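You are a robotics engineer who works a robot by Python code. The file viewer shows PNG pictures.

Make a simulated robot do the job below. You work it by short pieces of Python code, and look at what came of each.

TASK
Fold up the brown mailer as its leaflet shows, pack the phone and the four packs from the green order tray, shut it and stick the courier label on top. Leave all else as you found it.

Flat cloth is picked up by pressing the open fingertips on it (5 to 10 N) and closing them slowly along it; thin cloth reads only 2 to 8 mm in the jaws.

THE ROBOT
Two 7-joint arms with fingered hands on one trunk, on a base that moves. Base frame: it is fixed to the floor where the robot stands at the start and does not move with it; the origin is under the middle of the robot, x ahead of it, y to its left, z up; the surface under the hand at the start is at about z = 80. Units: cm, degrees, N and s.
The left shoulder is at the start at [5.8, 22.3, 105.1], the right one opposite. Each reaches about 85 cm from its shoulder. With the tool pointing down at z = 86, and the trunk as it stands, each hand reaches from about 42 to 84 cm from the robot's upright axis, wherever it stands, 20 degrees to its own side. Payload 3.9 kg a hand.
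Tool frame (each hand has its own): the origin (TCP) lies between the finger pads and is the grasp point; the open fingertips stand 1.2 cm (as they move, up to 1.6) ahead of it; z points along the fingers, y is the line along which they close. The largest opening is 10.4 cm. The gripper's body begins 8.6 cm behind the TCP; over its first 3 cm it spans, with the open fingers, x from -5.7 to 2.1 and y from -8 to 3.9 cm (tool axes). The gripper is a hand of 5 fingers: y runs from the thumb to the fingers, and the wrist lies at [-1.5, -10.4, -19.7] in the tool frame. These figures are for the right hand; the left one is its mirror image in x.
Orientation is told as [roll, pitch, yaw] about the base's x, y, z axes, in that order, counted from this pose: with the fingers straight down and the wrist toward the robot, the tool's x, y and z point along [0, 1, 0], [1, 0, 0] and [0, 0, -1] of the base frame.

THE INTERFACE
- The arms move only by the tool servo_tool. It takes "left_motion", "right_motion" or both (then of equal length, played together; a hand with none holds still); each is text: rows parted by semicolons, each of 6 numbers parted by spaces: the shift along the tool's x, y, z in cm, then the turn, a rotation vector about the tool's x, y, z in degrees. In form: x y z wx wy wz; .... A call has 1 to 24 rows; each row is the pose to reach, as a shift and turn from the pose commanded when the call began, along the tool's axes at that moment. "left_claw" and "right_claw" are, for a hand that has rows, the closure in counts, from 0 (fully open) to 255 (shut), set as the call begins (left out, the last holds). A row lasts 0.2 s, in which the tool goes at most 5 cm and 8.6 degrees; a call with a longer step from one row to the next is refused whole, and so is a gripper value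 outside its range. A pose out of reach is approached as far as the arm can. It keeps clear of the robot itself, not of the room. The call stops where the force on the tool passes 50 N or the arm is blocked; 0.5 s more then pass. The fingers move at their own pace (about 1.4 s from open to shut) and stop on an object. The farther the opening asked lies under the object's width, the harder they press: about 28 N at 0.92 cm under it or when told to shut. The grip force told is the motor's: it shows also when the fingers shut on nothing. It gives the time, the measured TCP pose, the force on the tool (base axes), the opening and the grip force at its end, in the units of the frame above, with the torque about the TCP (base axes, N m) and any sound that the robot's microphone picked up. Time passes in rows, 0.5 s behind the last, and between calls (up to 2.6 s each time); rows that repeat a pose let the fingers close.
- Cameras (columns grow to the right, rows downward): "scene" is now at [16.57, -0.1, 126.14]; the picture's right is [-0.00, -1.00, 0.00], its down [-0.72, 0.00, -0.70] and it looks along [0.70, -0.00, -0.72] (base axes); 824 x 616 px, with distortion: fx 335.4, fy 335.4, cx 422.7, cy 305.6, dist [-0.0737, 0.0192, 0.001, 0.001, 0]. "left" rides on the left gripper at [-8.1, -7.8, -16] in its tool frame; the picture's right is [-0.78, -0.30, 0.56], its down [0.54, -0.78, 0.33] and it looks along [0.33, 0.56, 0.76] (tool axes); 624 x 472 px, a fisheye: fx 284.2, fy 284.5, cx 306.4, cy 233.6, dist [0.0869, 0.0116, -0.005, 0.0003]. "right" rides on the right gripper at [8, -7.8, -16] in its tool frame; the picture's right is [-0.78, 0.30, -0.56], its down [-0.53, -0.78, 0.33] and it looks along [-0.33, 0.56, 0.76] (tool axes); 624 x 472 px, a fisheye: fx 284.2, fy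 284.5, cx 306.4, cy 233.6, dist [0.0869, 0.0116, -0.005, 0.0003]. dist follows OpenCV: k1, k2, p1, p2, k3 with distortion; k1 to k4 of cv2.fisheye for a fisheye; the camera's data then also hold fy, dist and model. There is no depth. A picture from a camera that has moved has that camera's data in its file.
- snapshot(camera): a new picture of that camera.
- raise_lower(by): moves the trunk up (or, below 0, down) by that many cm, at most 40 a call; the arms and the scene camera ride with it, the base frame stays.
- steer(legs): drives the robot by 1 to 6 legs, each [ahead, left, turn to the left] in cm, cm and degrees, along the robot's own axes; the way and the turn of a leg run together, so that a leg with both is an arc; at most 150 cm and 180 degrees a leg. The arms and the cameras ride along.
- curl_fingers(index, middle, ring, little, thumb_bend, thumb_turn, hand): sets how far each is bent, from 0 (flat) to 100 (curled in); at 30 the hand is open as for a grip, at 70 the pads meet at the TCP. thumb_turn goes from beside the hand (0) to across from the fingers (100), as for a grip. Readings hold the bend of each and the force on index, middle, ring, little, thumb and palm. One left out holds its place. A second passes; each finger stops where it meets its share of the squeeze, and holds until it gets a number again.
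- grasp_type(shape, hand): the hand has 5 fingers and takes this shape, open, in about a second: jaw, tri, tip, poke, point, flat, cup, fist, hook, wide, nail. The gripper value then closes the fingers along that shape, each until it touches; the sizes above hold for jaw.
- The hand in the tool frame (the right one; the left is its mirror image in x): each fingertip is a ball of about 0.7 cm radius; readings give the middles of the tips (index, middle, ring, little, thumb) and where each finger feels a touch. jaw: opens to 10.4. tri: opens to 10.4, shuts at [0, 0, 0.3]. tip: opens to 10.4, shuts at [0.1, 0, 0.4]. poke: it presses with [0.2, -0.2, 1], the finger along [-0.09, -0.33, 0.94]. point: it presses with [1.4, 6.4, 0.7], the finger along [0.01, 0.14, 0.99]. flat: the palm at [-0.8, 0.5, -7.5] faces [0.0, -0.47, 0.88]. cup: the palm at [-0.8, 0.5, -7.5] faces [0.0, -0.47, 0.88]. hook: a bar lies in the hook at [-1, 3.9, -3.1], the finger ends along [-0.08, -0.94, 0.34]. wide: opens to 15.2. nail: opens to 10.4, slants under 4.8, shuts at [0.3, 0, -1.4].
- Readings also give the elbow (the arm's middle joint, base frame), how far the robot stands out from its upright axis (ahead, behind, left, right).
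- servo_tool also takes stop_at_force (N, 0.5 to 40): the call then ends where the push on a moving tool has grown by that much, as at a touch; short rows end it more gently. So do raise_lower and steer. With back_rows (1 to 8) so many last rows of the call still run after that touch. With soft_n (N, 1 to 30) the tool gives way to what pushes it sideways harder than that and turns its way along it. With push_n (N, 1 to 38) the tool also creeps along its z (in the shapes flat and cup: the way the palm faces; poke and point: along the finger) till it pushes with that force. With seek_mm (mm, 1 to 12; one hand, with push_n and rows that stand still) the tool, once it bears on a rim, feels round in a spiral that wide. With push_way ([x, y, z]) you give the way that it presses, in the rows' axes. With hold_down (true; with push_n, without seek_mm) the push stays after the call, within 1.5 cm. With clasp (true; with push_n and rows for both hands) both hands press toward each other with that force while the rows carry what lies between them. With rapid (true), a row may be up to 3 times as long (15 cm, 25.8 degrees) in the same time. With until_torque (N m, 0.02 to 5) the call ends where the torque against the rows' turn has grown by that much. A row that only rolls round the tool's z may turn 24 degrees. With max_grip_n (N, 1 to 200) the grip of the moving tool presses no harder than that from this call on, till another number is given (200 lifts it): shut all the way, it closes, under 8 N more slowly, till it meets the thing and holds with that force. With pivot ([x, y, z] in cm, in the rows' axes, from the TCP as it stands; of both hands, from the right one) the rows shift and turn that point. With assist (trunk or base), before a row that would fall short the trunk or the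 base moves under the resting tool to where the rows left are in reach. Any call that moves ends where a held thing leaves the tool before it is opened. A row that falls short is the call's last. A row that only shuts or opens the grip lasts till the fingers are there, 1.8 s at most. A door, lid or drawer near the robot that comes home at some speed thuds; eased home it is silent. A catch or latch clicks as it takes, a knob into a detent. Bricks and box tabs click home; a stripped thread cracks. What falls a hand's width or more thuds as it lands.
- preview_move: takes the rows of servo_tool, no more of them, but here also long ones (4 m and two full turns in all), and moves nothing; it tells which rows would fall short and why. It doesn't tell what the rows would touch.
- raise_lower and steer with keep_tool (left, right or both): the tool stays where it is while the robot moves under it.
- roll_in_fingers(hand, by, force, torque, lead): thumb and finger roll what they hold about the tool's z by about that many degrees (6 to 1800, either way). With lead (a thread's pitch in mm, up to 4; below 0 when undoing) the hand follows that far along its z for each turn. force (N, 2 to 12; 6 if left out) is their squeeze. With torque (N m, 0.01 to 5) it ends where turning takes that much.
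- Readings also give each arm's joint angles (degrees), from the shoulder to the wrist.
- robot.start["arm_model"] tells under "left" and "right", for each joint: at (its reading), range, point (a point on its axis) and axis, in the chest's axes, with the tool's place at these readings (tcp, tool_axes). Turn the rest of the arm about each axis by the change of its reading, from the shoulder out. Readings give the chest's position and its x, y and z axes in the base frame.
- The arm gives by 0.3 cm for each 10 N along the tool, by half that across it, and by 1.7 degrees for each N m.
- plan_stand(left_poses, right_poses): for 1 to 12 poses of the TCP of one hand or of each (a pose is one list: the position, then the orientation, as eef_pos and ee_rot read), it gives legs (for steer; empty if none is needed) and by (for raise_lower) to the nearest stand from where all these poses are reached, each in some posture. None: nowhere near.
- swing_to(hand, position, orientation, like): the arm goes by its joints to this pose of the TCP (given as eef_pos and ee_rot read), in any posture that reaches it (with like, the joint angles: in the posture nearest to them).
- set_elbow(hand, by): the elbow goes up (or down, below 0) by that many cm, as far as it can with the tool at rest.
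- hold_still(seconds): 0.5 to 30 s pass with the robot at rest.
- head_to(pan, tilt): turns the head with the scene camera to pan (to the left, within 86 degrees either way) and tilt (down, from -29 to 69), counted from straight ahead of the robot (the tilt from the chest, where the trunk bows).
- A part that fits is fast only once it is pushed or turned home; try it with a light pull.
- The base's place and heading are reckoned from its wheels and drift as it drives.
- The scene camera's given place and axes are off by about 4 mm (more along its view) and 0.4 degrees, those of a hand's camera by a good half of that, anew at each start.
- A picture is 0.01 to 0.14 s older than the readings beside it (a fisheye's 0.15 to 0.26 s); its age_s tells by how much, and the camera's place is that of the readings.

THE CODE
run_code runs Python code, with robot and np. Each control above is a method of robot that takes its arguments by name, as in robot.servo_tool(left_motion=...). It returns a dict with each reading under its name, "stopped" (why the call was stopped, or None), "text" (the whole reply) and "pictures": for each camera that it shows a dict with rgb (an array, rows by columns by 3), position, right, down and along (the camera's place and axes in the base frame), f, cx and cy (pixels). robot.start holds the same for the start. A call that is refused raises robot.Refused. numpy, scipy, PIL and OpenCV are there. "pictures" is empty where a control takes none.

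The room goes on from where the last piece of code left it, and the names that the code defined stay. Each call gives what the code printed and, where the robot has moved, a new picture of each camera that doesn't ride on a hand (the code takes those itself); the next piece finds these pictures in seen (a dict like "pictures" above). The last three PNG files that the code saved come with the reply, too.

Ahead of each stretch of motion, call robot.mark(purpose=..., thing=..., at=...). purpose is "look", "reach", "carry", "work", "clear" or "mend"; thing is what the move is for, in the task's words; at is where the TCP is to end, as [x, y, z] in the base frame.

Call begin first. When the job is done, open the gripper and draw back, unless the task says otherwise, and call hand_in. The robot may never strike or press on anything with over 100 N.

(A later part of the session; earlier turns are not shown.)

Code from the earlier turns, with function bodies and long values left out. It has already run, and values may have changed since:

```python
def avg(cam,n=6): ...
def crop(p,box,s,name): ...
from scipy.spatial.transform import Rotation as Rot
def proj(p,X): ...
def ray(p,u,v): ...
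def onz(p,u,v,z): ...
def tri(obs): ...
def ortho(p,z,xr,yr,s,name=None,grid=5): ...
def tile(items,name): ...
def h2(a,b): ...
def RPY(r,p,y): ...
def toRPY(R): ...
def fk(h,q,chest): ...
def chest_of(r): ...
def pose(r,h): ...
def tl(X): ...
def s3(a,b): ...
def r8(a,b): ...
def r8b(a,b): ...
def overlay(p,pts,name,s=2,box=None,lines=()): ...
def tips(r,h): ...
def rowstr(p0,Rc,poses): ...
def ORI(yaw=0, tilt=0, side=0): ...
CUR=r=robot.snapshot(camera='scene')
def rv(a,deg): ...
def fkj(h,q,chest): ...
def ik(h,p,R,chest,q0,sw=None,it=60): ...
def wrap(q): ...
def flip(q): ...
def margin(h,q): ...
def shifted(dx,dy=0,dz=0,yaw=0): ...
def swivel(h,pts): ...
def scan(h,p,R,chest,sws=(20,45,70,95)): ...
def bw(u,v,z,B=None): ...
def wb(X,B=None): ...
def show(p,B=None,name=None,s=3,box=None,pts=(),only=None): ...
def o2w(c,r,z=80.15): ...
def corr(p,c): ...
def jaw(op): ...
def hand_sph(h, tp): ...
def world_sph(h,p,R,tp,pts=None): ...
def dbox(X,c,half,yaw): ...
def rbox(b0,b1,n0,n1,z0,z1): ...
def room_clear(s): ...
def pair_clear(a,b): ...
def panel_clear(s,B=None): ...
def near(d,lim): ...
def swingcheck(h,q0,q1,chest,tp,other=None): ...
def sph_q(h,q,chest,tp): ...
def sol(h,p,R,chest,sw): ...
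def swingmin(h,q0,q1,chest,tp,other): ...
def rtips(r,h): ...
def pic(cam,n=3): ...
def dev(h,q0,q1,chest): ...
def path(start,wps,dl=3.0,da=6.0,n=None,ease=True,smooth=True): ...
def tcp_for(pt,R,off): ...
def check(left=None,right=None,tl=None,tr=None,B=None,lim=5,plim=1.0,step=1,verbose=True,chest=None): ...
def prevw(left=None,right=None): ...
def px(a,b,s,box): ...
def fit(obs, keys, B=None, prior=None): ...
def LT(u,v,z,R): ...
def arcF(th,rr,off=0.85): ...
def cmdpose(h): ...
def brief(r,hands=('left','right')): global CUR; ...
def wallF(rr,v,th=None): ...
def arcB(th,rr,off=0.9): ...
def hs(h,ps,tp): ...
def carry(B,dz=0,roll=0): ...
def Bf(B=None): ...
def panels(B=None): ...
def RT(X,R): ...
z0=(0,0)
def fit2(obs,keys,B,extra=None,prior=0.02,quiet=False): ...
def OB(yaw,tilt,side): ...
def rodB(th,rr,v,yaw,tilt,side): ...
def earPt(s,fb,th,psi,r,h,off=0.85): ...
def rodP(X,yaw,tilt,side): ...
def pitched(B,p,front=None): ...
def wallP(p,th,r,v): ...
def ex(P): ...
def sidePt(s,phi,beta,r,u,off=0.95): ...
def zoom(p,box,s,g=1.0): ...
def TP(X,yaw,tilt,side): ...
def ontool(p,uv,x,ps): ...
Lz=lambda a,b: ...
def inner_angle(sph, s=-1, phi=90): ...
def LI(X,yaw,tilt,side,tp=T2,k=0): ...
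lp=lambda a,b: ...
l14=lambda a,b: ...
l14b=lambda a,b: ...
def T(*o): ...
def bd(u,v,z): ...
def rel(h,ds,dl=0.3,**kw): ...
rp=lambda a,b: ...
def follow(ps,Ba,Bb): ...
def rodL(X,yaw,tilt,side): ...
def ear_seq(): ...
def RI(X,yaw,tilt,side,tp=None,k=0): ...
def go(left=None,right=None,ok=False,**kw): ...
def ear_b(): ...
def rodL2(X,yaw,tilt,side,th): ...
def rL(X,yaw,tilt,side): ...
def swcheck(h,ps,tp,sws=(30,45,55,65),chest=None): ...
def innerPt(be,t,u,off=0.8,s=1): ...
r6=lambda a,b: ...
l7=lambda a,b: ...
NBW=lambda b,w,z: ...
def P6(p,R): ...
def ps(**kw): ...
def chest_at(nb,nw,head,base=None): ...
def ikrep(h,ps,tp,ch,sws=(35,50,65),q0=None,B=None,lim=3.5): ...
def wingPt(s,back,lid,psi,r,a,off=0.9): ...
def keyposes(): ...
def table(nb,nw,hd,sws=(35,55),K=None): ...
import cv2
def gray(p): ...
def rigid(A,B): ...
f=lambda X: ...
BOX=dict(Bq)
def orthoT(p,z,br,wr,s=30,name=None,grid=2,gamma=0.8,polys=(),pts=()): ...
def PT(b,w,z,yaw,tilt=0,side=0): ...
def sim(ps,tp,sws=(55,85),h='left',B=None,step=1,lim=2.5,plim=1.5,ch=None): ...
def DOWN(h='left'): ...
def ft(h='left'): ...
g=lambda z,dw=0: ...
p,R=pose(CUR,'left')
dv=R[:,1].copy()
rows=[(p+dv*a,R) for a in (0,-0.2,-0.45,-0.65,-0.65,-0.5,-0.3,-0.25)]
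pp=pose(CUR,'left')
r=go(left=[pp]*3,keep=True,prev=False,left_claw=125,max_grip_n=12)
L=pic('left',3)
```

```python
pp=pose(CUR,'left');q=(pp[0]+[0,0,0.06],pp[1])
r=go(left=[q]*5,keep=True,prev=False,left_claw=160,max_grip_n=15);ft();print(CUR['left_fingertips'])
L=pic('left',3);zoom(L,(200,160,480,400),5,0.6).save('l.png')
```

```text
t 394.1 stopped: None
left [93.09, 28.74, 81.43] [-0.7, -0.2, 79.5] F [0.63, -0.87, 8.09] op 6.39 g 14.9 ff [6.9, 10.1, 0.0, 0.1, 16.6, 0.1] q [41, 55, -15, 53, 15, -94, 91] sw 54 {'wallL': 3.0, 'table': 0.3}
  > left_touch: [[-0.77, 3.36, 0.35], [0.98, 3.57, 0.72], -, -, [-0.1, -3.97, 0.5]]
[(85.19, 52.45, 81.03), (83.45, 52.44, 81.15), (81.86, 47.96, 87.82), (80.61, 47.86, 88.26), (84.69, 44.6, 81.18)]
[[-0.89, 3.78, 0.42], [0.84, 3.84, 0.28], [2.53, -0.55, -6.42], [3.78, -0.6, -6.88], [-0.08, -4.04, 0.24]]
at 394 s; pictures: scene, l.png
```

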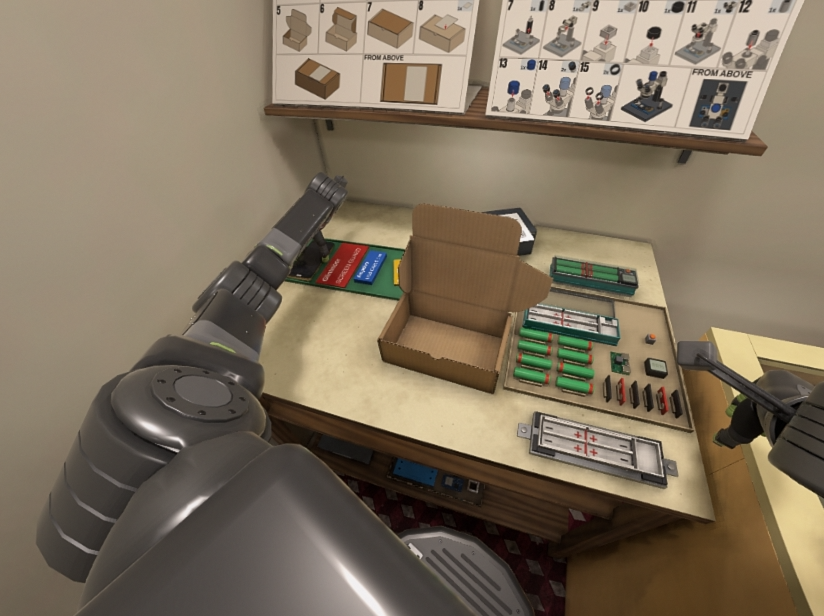

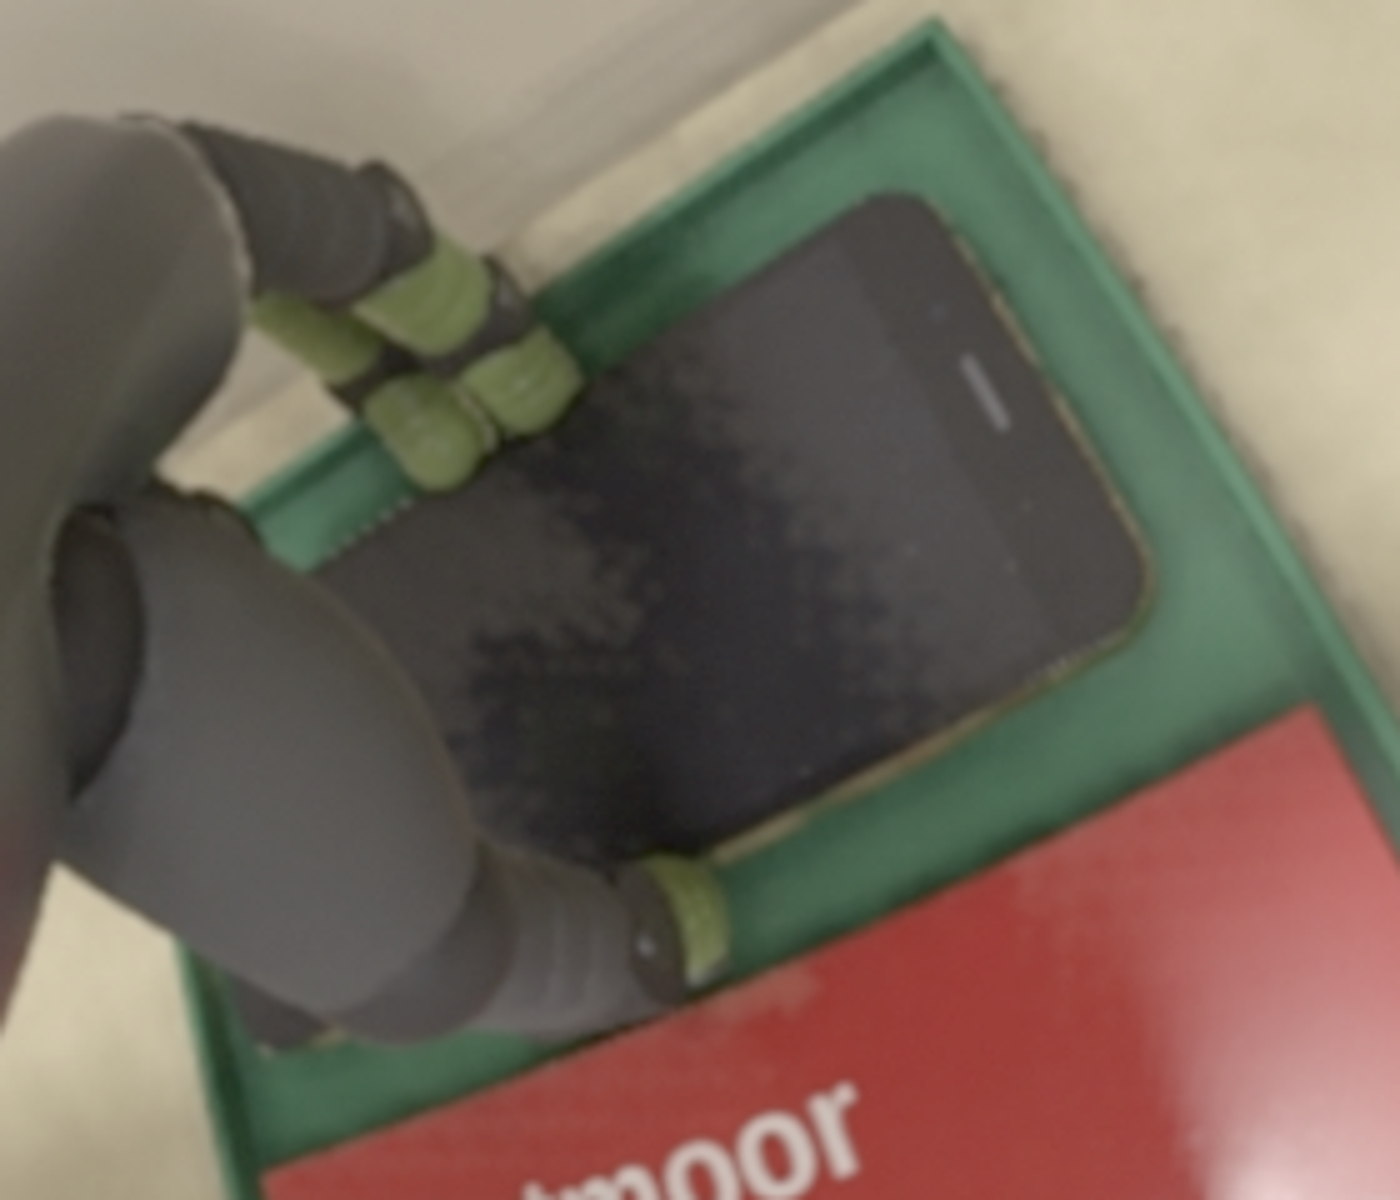

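```python
pp=pose(CUR,'left');GZ=pp[0][2]
robot.mark(purpose='carry',thing='phone',at=bw(0,0,1.5).round(1).tolist())
r=go(left=[(pp[0]+[0,0,z],pp[1]) for z in (0.15,0.35,0.6,0.9,1.3,1.7,1.7,1.7)],keep=True,prev=False,ok=True);ft();print(CUR['left_fingertips'])
L=pic('left',3);S=pic('scene',3);zoom(L,(200,160,480,400),5,0.6).save('l.png');zoom(S,(260,200,400,310),10,0.6).save('s.png')
```

```text
t 395.8 stopped: None
left [92.97, 28.71, 82.77] [-0.4, -0.2, 79.5] F [-0.41, -0.11, -1.69] op 6.36 g 15.3 ff [7.0, 6.5, 0.0, 0.0, 13.2, 0.0] q [42, 56, -15, 54, 15, -96, 90] sw 54 {'table': 1.7}
  > left_touch: [[-0.84, 3.39, 0.36], [0.82, 3.45, 0.47], -, -, [-0.02, -3.61, 0.33]]
[(84.99, 52.39, 82.41), (83.33, 52.45, 82.41), (81.84, 47.89, 89.25), (80.6, 47.91, 89.76), (84.57, 44.55, 82.52)]
[[-0.81, 3.78, 0.38], [0.85, 3.9, 0.37], [2.47, -0.57, -6.5], [3.71, -0.5, -7.02], [-0.08, -4.04, 0.24]]
at 396 s; pictures: scene, l.png, s.png
```

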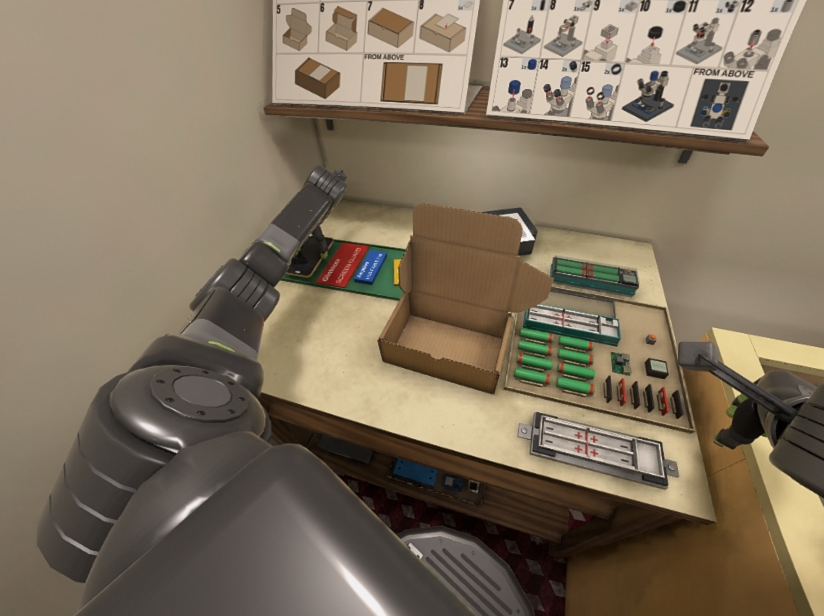

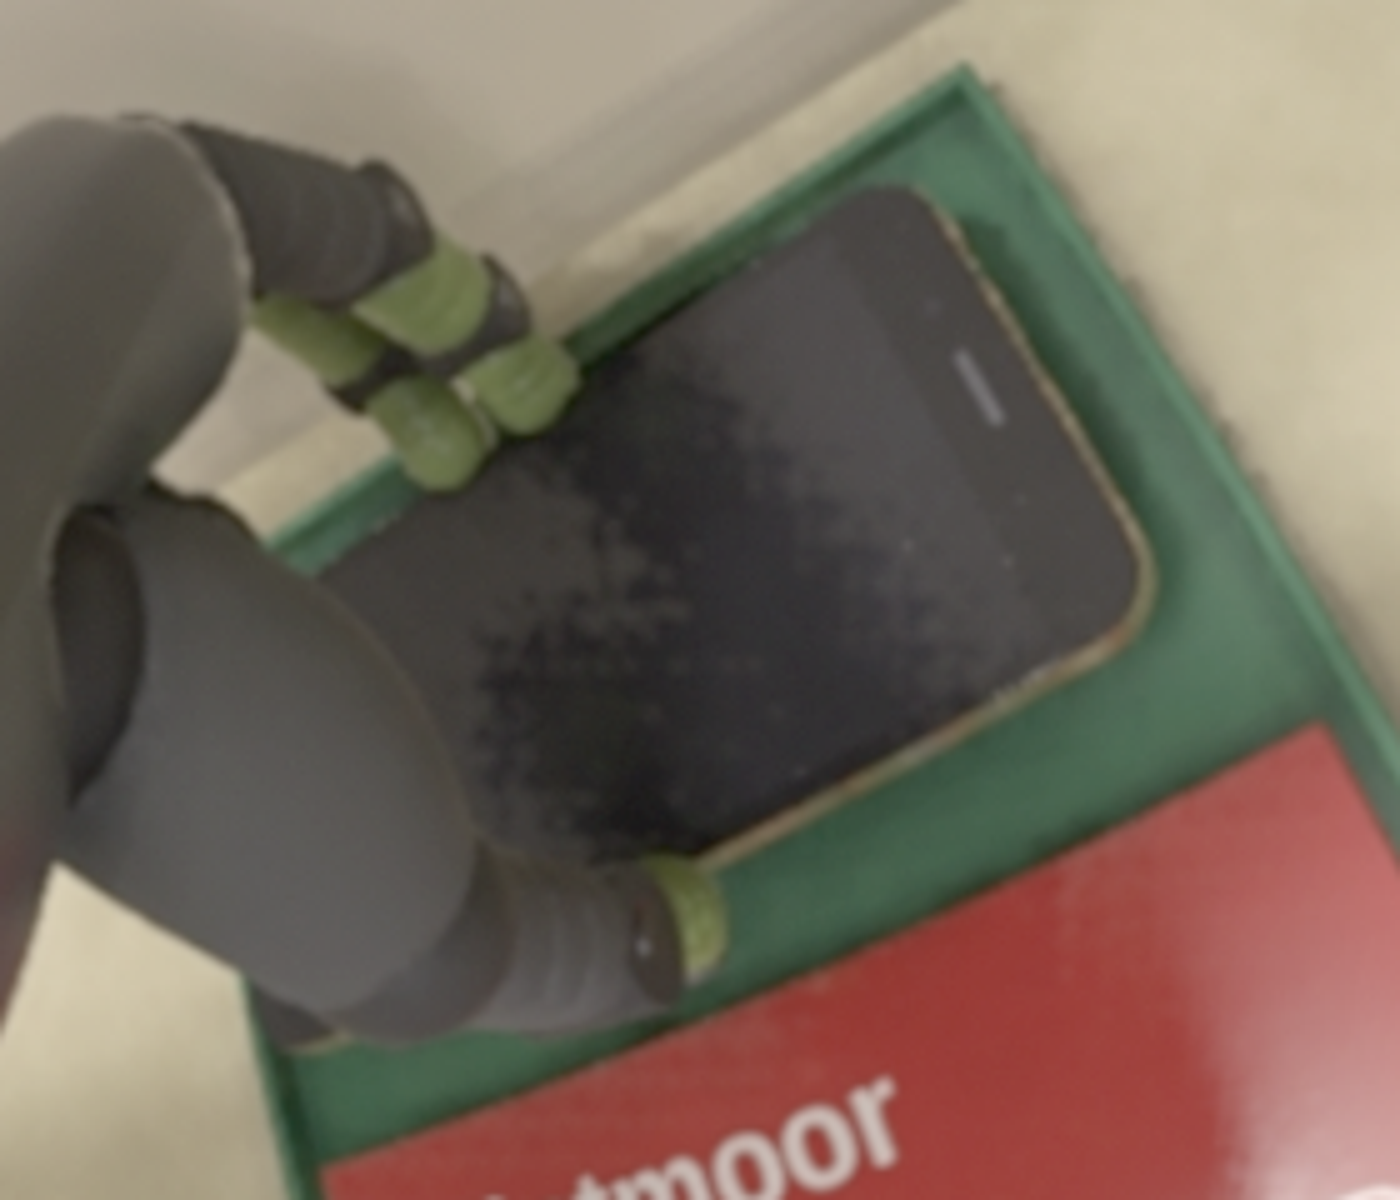

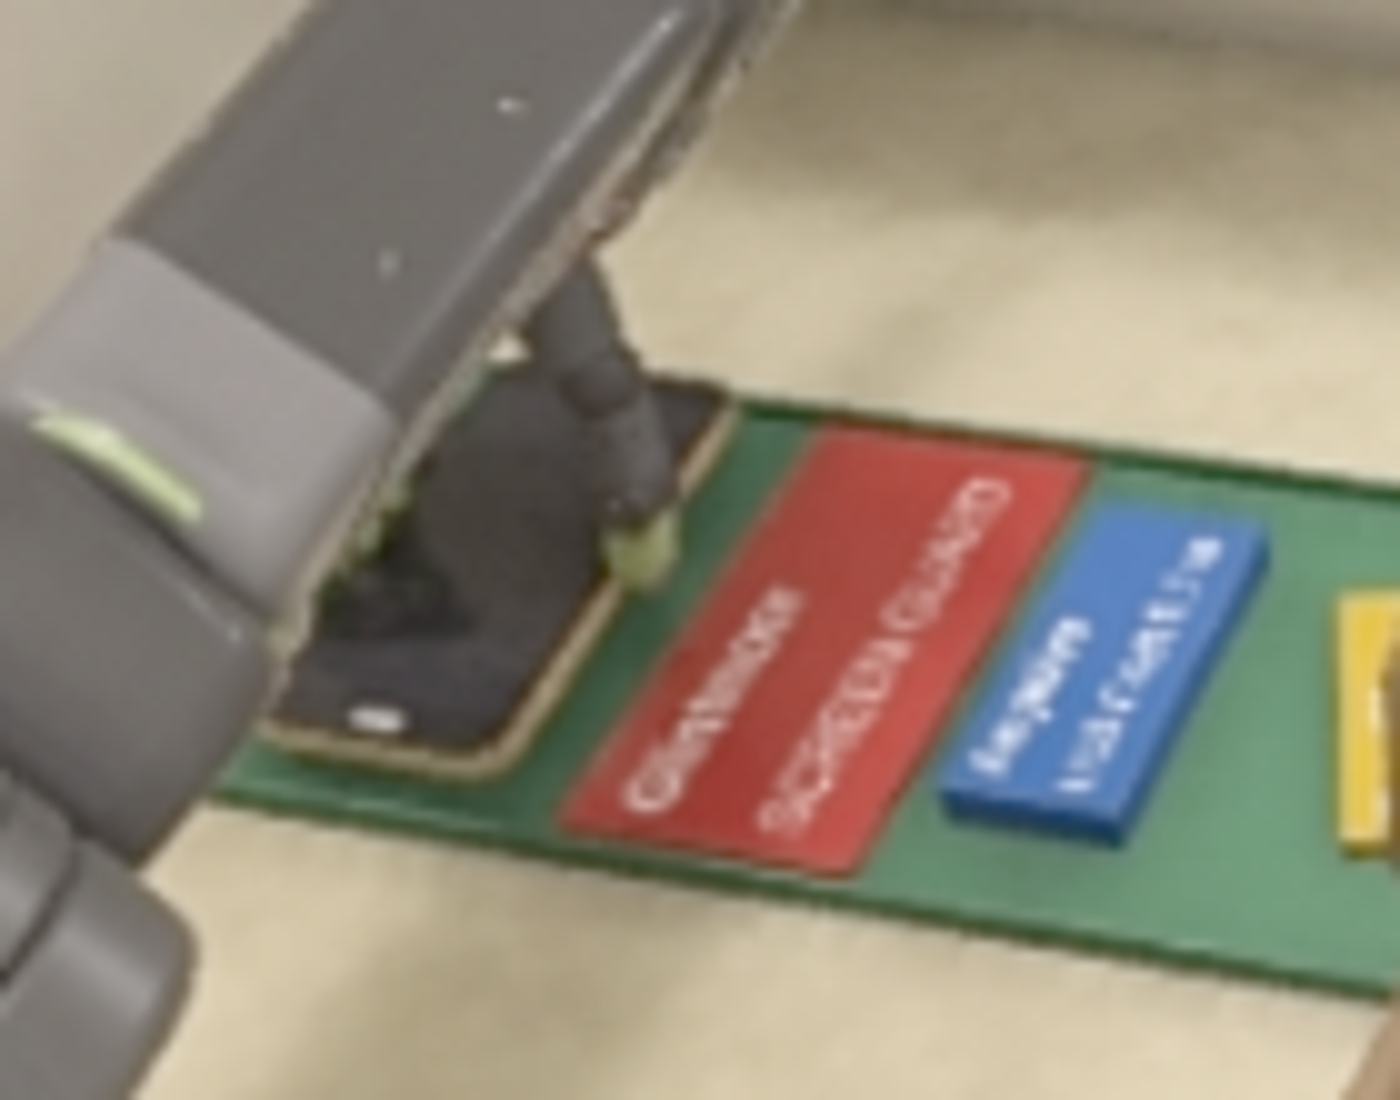

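```python
L0=L;r=robot.hold_still(seconds=3);brief(r,['left']);L=pic('left',3)
print('picture change',np.abs(L['rgb'].astype(float)-L0['rgb'])[200:330,380:440].mean())
pts0=np.array([[980,390],[1140,580],[890,186],[300,1045]],np.float32)/5+[200,160]
p1,st,er=cv2.calcOpticalFlowPyrLK(gray(L0),gray(L),pts0.astype(np.float32).reshape(-1,1,2),None,winSize=(13,13),maxLevel=1);print((p1.reshape(-1,2)-pts0).round(2).tolist())
orthoT(L,82.5,(74,96),(36,58),40,'o.png',gamma=0.6,pts=list(tips(CUR,'left')[[0,1,4]])+[pose(CUR,'left')[0]])
show(S,BOX,'s.png',6,(360,190,570,400));print(f(pose(CUR,'left')[0]))
```

```text
t 398.8 stopped: None
left [92.96, 28.7, 82.73] [-0.4, -0.2, 79.5] F [-0.07, 0.19, -1.39] op 6.36 g 15.0 ff [7.0, 6.7, 0.0, 0.0, 13.2, 0.1] q [42, 56, -15, 54, 15, -96, 90] sw 53 {'table': 1.7}
  > left_touch: [[-0.77, 3.43, 0.38], [0.81, 3.38, 0.43], -, -, [-0.02, -3.6, 0.38]]
picture change 2.135811965811966
[[-0.16, -0.26], [0.02, 0.04], [-0.39, -0.59], [-0.19, 0.04]]
(84.32, 48.57, 82.73)
at 399 s; pictures: scene, o.png, s.png
```

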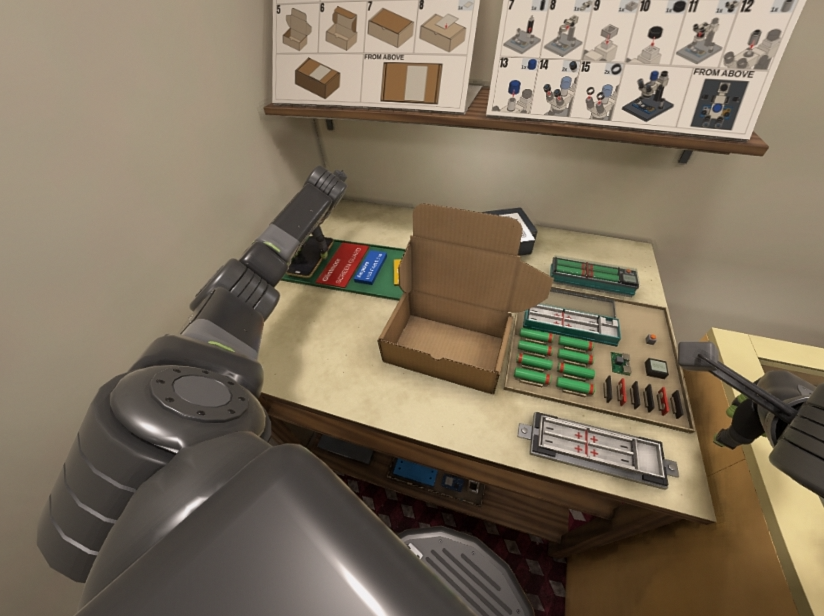

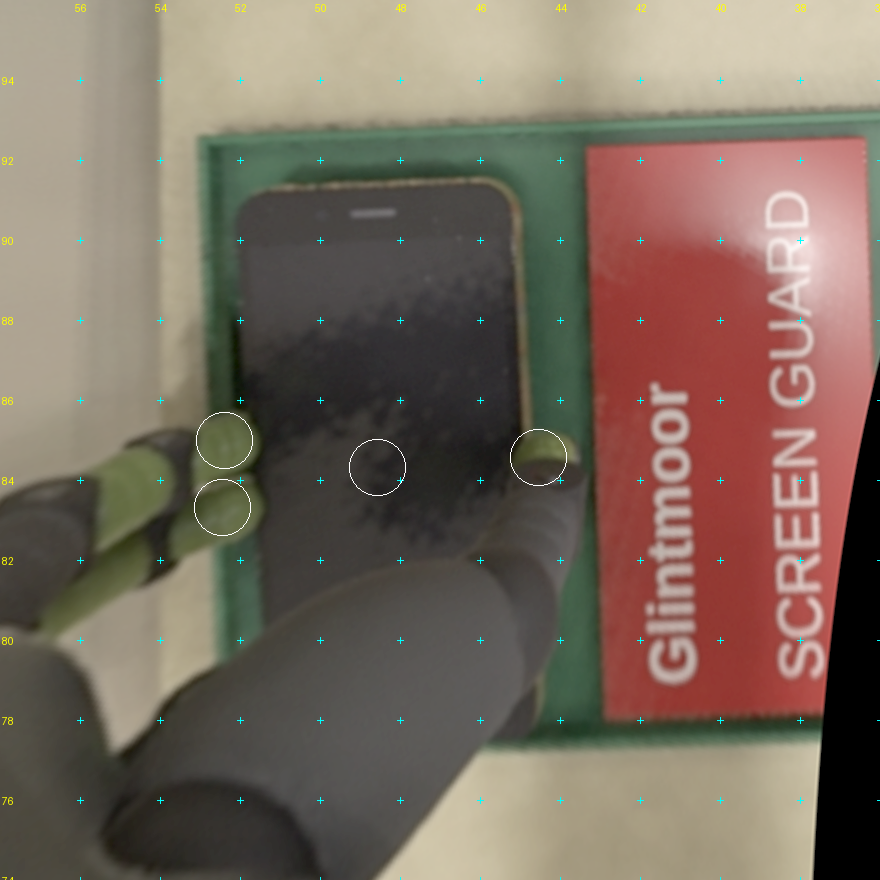

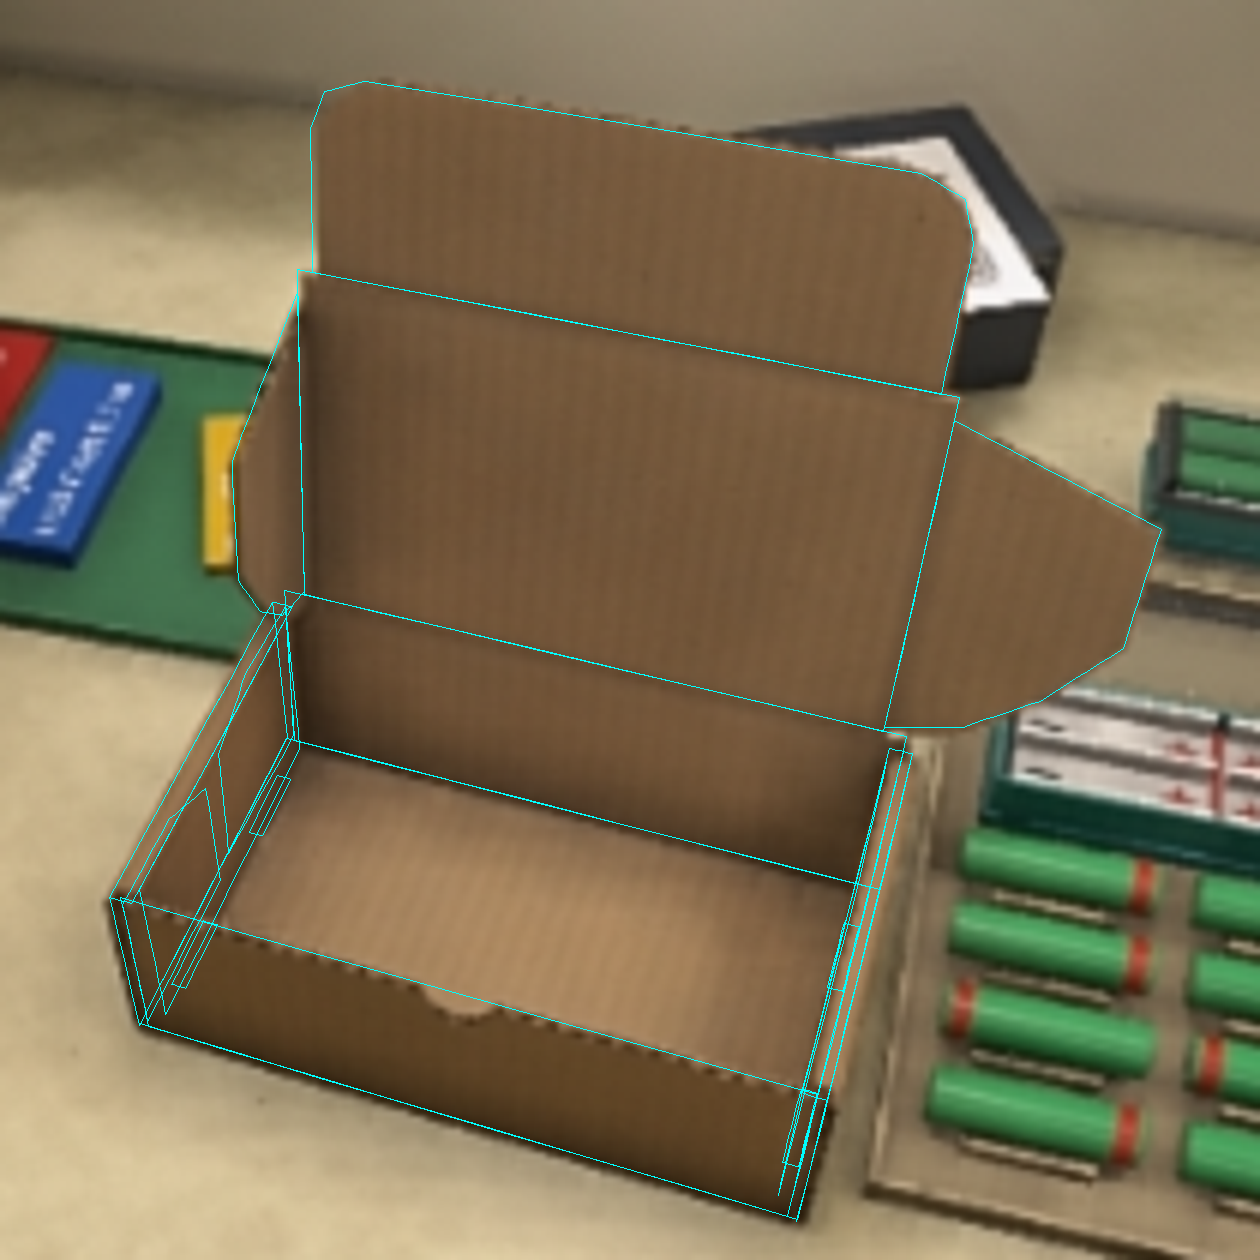

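```python
def item_sph(ps,L_,W_,th=0.9,ox=0):
    xs=np.linspace(-L_/2,L_/2,13)+ox;ys=np.linspace(-W_/2,W_/2,7)
    P=[(x,y,z) for z in (1.1-th,1.1) for x in xs for y in (ys[0],ys[-1])]+[(x,y,z) for z in (1.1-th,1.1) for x in (xs[0],xs[-1]) for y in ys]
    P=np.array(P)@ps[1].T+ps[0];return np.c_[P,np.full(len(P),0.05)]
def chk_item(ps,L_,W_,tp,lim=1.6,ox=0):
    for i,p_ in enumerate(ps):
        a=near(panel_clear(item_sph(p_,L_,W_,ox=ox),BOX),lim);b=near(panel_clear(hs('left',p_,tp),BOX),lim)
        if a or b: print(i,np.round(wb(p_[0]),1),'item',a,'hand',b)
p0=pose(CUR,'left');tpL=rtips(CUR,'left')
Wc=[PT(83.8,48,85,92,0,0),PT(78,40,92.5,60,1,0),PT(70,31,99.5,18,1,0),TP((0.8,15,21.2),0,1,0),TP((0.6,4,21.0),0,1,0),TP((0.3,0.2,16),0,1,0)]
Lc=path(p0,Wc,n=24);chk_item(Lc,14.5,7,tpL);sim(Lc,tpL,sws=(60,75),step=3,plim=0)
print(max(np.linalg.norm(a[0]-b[0]) for a,b in zip(Lc,Lc[1:])),max(Rot.from_matrix(a[1].T@b[1]).magnitude()*57.3 for a,b in zip(Lc,Lc[1:])))
print(robot.preview_move(left_motion=rowstr(*cmdpose('left'),Lc))['text'])
```

```text
21 [ 0.5  2.2 19.8] item {'wingL': (0.6, 51)} hand {}
22 [ 0.4  1.1 18. ] item {'wingL': (0.9, 64)} hand {}
0 (84.0, 48.2, 84.6) d57  | 60: J6:17  | 75: J6:20   [52, 66, -42, 57, 35, -95, 99]
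3 (82.1, 45.7, 88.2) d52  | 60: J6:12  | 75: J6:17   [40, 72, -30, 75, 36, -98, 95]
6 (79.0, 41.2, 91.6) d45  | 60: J6:9  | 75: J6:15   [18, 76, -7, 96, 39, -100, 88]
9 (74.9, 36.8, 95.5) d38  | 60: J6:10  | 75: J6:18 {'wallL': 2.3}  [-17, 78, 31, 113, 45, -97, 77]
12 (70.6, 32.1, 99.0) d32  | 60: J6:13  | 75: J4:18 {'wallL': 0.8}  [-47, 76, 66, 126, 56, -91, 63]
15 (68.3, 24.8, 101.1) d29  | 60: J4:12  | 75: J4:12 {'wallL': 1.0}  [-48, 79, 70, 132, 66, -86, 53]
18 (67.6, 16.1, 101.1) d27  | 60: J4:8  | 75: J4:8   [44, 81, -22, 136, 62, -94, 65]
21 (67.1, 10.5, 99.8) d27  | 60: J6:4  | 75: J4:7   [67, 71, -49, 137, 57, -100, 74]
23 (66.8, 8.5, 96.0) d27  | 60: J6:5  | 75: J4:7   [61, 66, -51, 137, 49, -99, 78]
3.067153337656157 7.538500118905444
every row is in reach
left fingertips at the last pose, as now bent (base frame): [[70.5, -8.3, 95.5], [71.1, -6.8, 95.5], [67.2, -3.9, 102.4], [67.5, -2.8, 102.9], [63.2, -5.3, 95.5]]
at 399 s; pictures: scene
```

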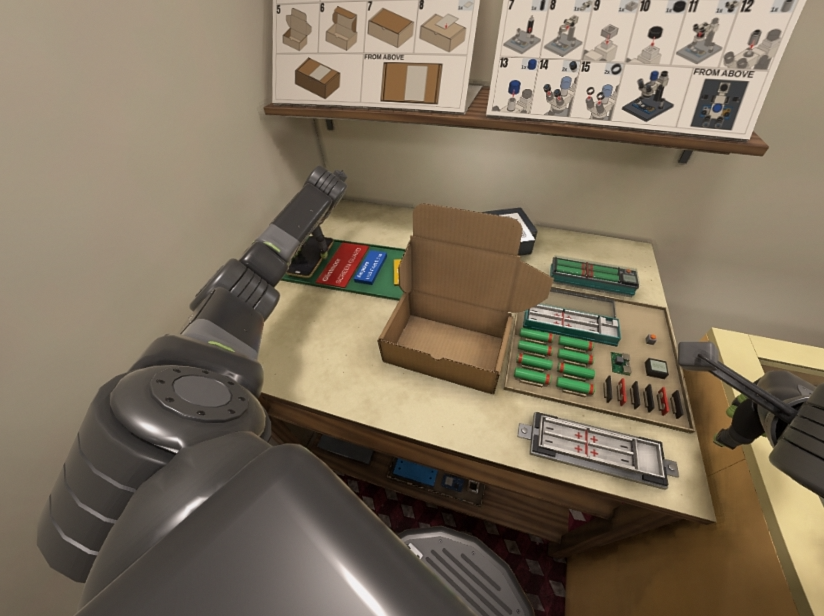

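```python
Wc=[PT(83.8,48,85,92,0,0),PT(78,40,92.5,60,1,0),PT(70,31,99.5,18,1,0),TP((0.8,15,21.2),0,1,0),TP((0.6,3,21.0),0,1,0),TP((0.5,-0.3,19.5),-0.5,1,0)]
Lc=path(p0,Wc,n=24);chk_item(Lc,14.5,7,tpL)
r=go(left=Lc);print(np.round(wb(pose(CUR,'left')[0]),2))
L=pic('left',2);S=pic('scene',2);show(L,BOX,'l.png',2);show(S,BOX,'s.png',3,(200,100,620,420))
```

```text
22 [ 0.6  1.3 20.4] item {'wingL': (1.5, 51)} hand {}
t 400.8 stopped: stopped in row 8 (left hand): the held thing left the tool; the commanded pose is now the measured one
left [87.69, 23.93, 90.52] [0.0, -0.8, 57.7] F [0.3, 0.0, 0.0] op 2.63 g 15.4 ff [0.1, 0.0, 0.0, 0.0, 0.1, 0.0] q [22, 68, -4, 90, 29, -104, 84] sw 65 {}
Traceback (most recent call last):
  File "code218", line 3, in <module>
    r=go(left=Lc);print(np.round(wb(pose(CUR,'left')[0]),2))
  File "code140", line 4, in go
    if r['stopped'] and not ok and 'stop_at_force' not in kw: raise RuntimeError('STOPPED '+r['stopped'])
                                                              ^^^^^^^^^^^^^^^^^^^^^^^^^^^^^^^^^^^^^^^^^^^
RuntimeError: STOPPED stopped in row 8 (left hand): the held thing left the tool; the commanded pose is now the measured one
at 401 s; pictures: scene
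```

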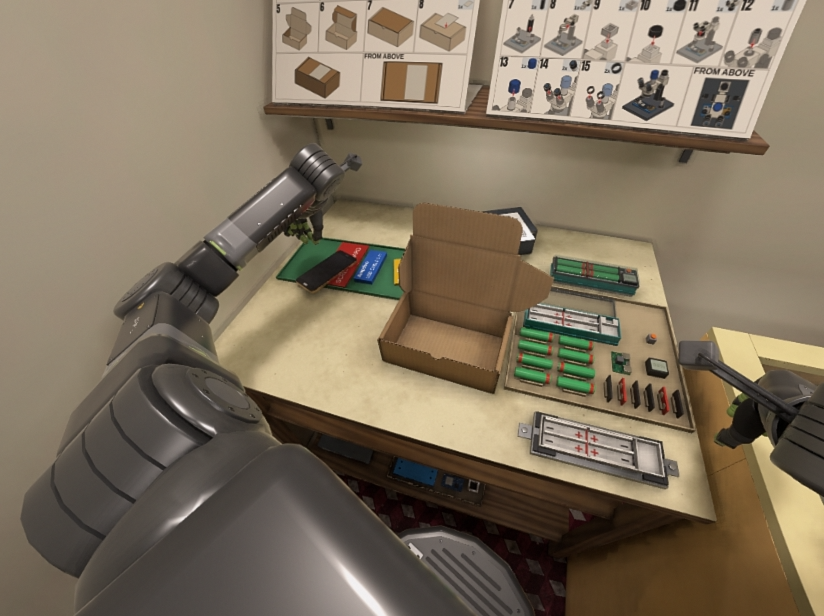

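```python
print(CUR['text'])
L=pic('left',6);S=pic('scene',6);zoom(L,(0,0,624,472),2,0.7).save('l.png');zoom(S,(260,200,420,320),9,0.6).save('s.png')
orthoT(L,81.6,(68,96),(26,58),34,'o.png',gamma=0.6)
```

```text
t: 400.8
left_eef_pos: [87.69, 23.93, 90.52]
left_ee_rot: [0.0, -0.8, 57.7]
left_contact_force: [0.3, 0.0, 0.0]
left_wrist_torque: [0.03, 0.04, -0.02]
left_opening: 2.63
left_grip_force: 15.4
left_shape: tri
left_bend: [65.0, 65.0, 100.0, 100.0, 64.0, 100.0]
left_finger forces: [0.1, 0.0, 0.0, 0.0, 0.1, 0.0]
left_fingertips: [[-0.83, 1.54, 0.23], [0.87, 1.68, 0.06], [2.46, -0.32, -6.59], [3.71, -0.5, -7.02], [-0.21, -0.59, -0.06]]
left_joint angles: [22.0, 68.3, -4.2, 89.5, 29.3, -103.9, 84.5]
left_elbow: [55.72, 31.69, 103.21]
right_eef_pos: [46.15, -42.21, 95.1]
right_ee_rot: [-0.6, -7.1, -48.1]
right_contact_force: [1.0, 0.2, 0.6]
right_wrist_torque: [0.01, 0.02, -0.01]
right_opening: 2.63
right_grip_force: 0.2
right_shape: jaw
right_bend: [59.0, 59.0, 59.0, 59.0, 60.0, 100.0]
right_finger forces: [0.0, 0.0, 0.0, 0.1, 0.1, 0.0]
right_fingertips: [[0.56, 2.11, 0.44], [-1.05, 2.01, 0.35], [-2.7, 2.18, 0.01], [-4.28, 2.33, -1.14], [0.07, -2.26, 0.32]]
right_joint angles: [92.0, 40.4, -90.4, 130.4, 44.7, -98.8, 99.1]
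right_elbow: [17.37, -57.1, 113.66]
left joints allow a turn about the tool's z of: [160.0, -90.0]
trunk travel left (down, up): [-26.2, 13.0]
robot x, y, heading: [18.04, -6.33, -35.5]
stands out: [49.3, 38.8, 70.7, 48.0]
chest position: [17.25, -5.21, 114.68]
chest axes: [[0.8112, -0.5813, -0.0632], [0.5824, 0.8129, -0.002], [0.0526, -0.0352, 0.998]]
head pan, tilt: [39.9, 44.9]
stops so far: 1
stopped in row 8 (left hand): the held thing left the tool; the commanded pose is now the measured one
at 401 s; pictures: l.png, s.png, o.png
```

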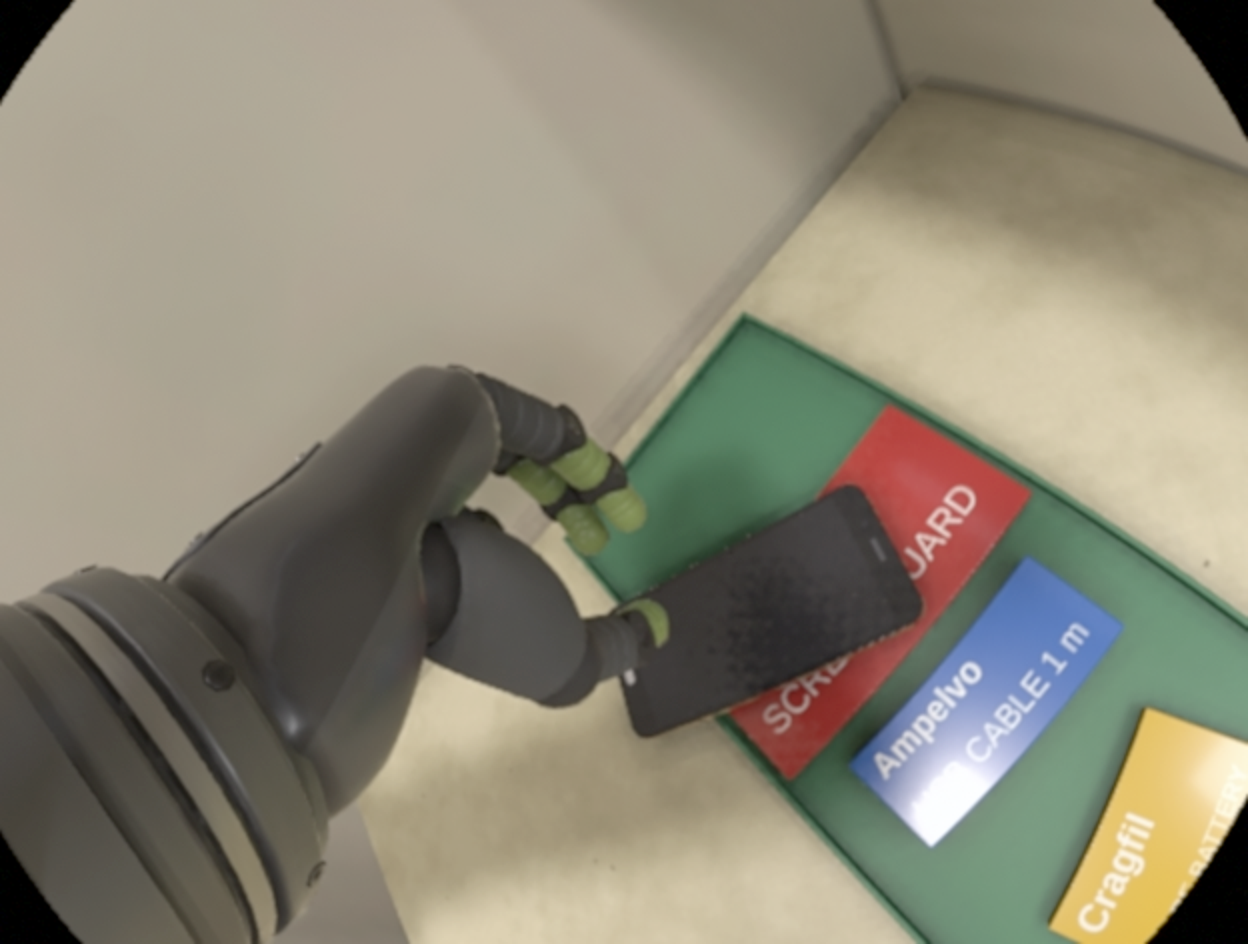

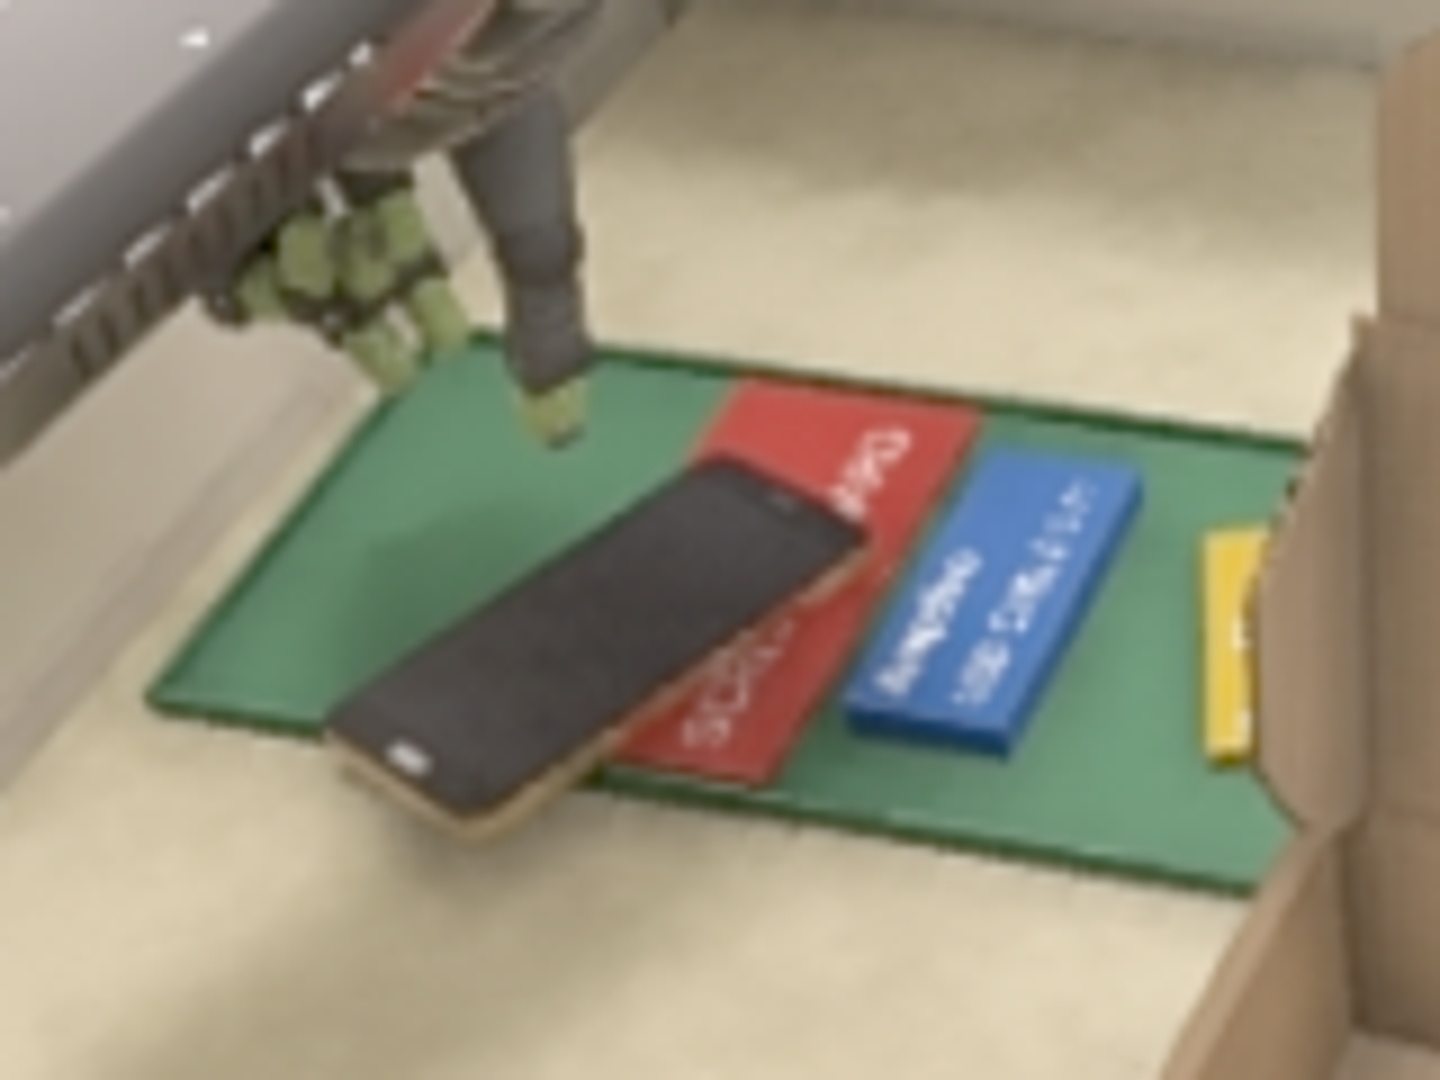

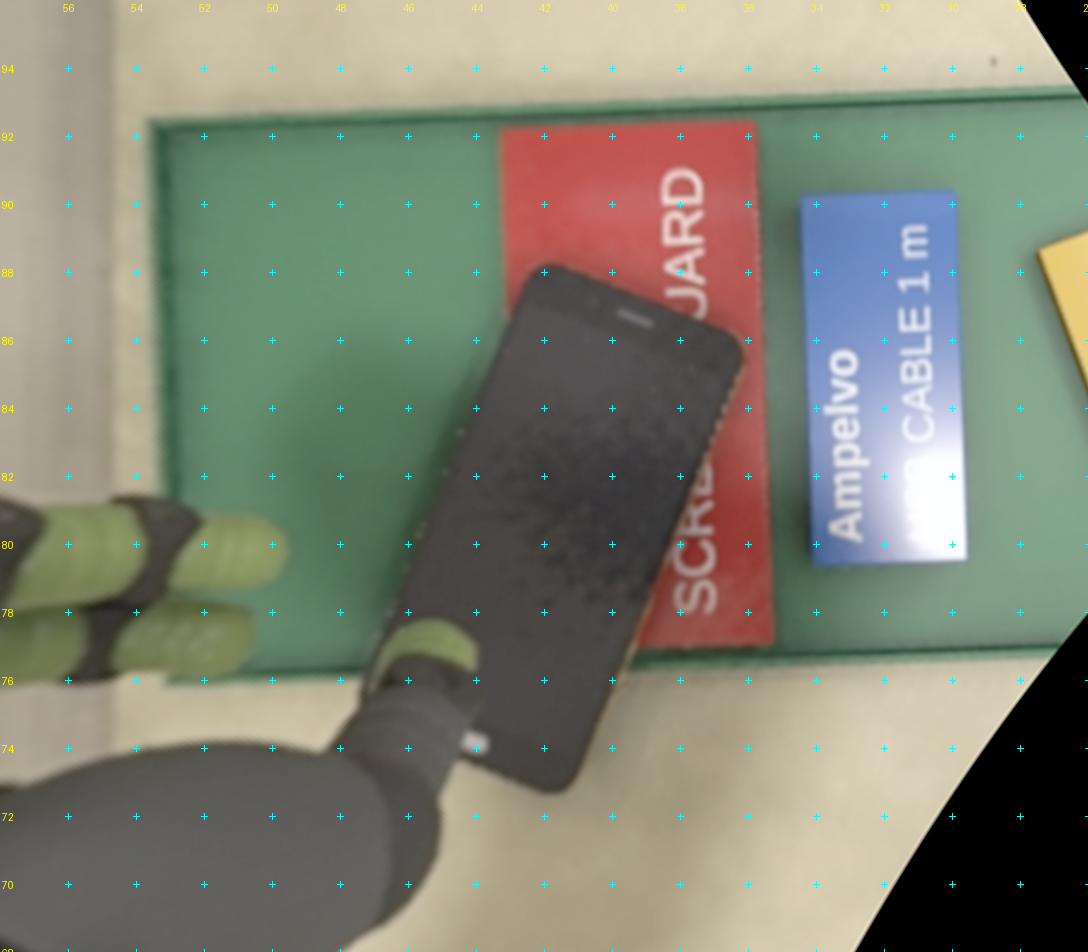

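```python
cs=np.array([onz(L,*px(u,v,2,z0),81.65) for u,v in [(750,535),(665,590),(880,635),(745,699)]]);print([f(c) for c in cs])
# phone frame from the top-down view
e1=np.array([[87.2,42.6],[78.5,46.2]]);e2=np.array([[84.5,36.4],[74.0,40.55]])
ang=np.degrees(np.arctan2(e1[0,1]-e1[1,1],e1[0,0]-e1[1,0])+np.arctan2(e2[0,1]-e2[1,1],e2[0,0]-e2[1,0]))/2
ax=np.array([np.cos(np.radians(ang)),np.sin(np.radians(ang))]);nx=np.array([-ax[1],ax[0]])
yl,yr=(e1@nx).mean(),(e2@nx).mean();far=np.array([87.3,39.0])@ax;nearE=np.array([73.3,43.8])@ax
cen=ax*(far+nearE)/2+nx*(yl+yr)/2;print(ang,yl-yr,far-nearE,cen)
PHY=90+ang
g=lambda z,dy=0:PT(*(cen+nx*dy),z,PHY,-2,0)
robot.mark(purpose='mend',thing='phone',at=g(81.8)[0].round(1).tolist())
r=go(left=path(pose(CUR,'left'),[g(86.5),g(83.6)],n=8),left_claw=70);ft();print(CUR['left_fingertips'])
L=pic('left',4);zoom(L,(200,160,480,400),5,0.6).save('l.png');orthoT(L,81.65,(70,92),(32,54),40,'o.png',gamma=0.6,pts=list(tips(CUR,'left')[[0,1,4]])+[pose(CUR,'left')[0]])
```

```text
[(83.42, 44.43, 81.65), (78.53, 45.91, 81.65), (84.07, 36.87, 81.65), (78.0, 39.18, 81.65)]
-22.022627006259214 6.842589182375633 14.778370892923846 [80.4184889 41.6929372]
t 403.3 stopped: None
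left [87.6, 22.94, 83.58] [0.1, 2.1, 55.4] F [0.6, -0.7, 0.2] op 7.68 g 0.1 ff [0.0, 0.1, 0.1, 0.1, 0.1, 0.0] q [17, 64, -5, 86, 28, -96, 85] sw 65 {'table': 2.3}
[(82.83, 45.44, 83.04), (81.2, 46.26, 82.98), (77.9, 42.28, 89.13), (76.83, 42.6, 89.77), (78.62, 37.53, 83.53)]
[[-0.92, 4.34, 0.38], [0.9, 4.5, 0.44], [2.5, -0.64, -5.53], [3.61, -0.77, -6.16], [0.05, -4.57, 0.22]]
at 403 s; pictures: scene, l.png, o.png
```

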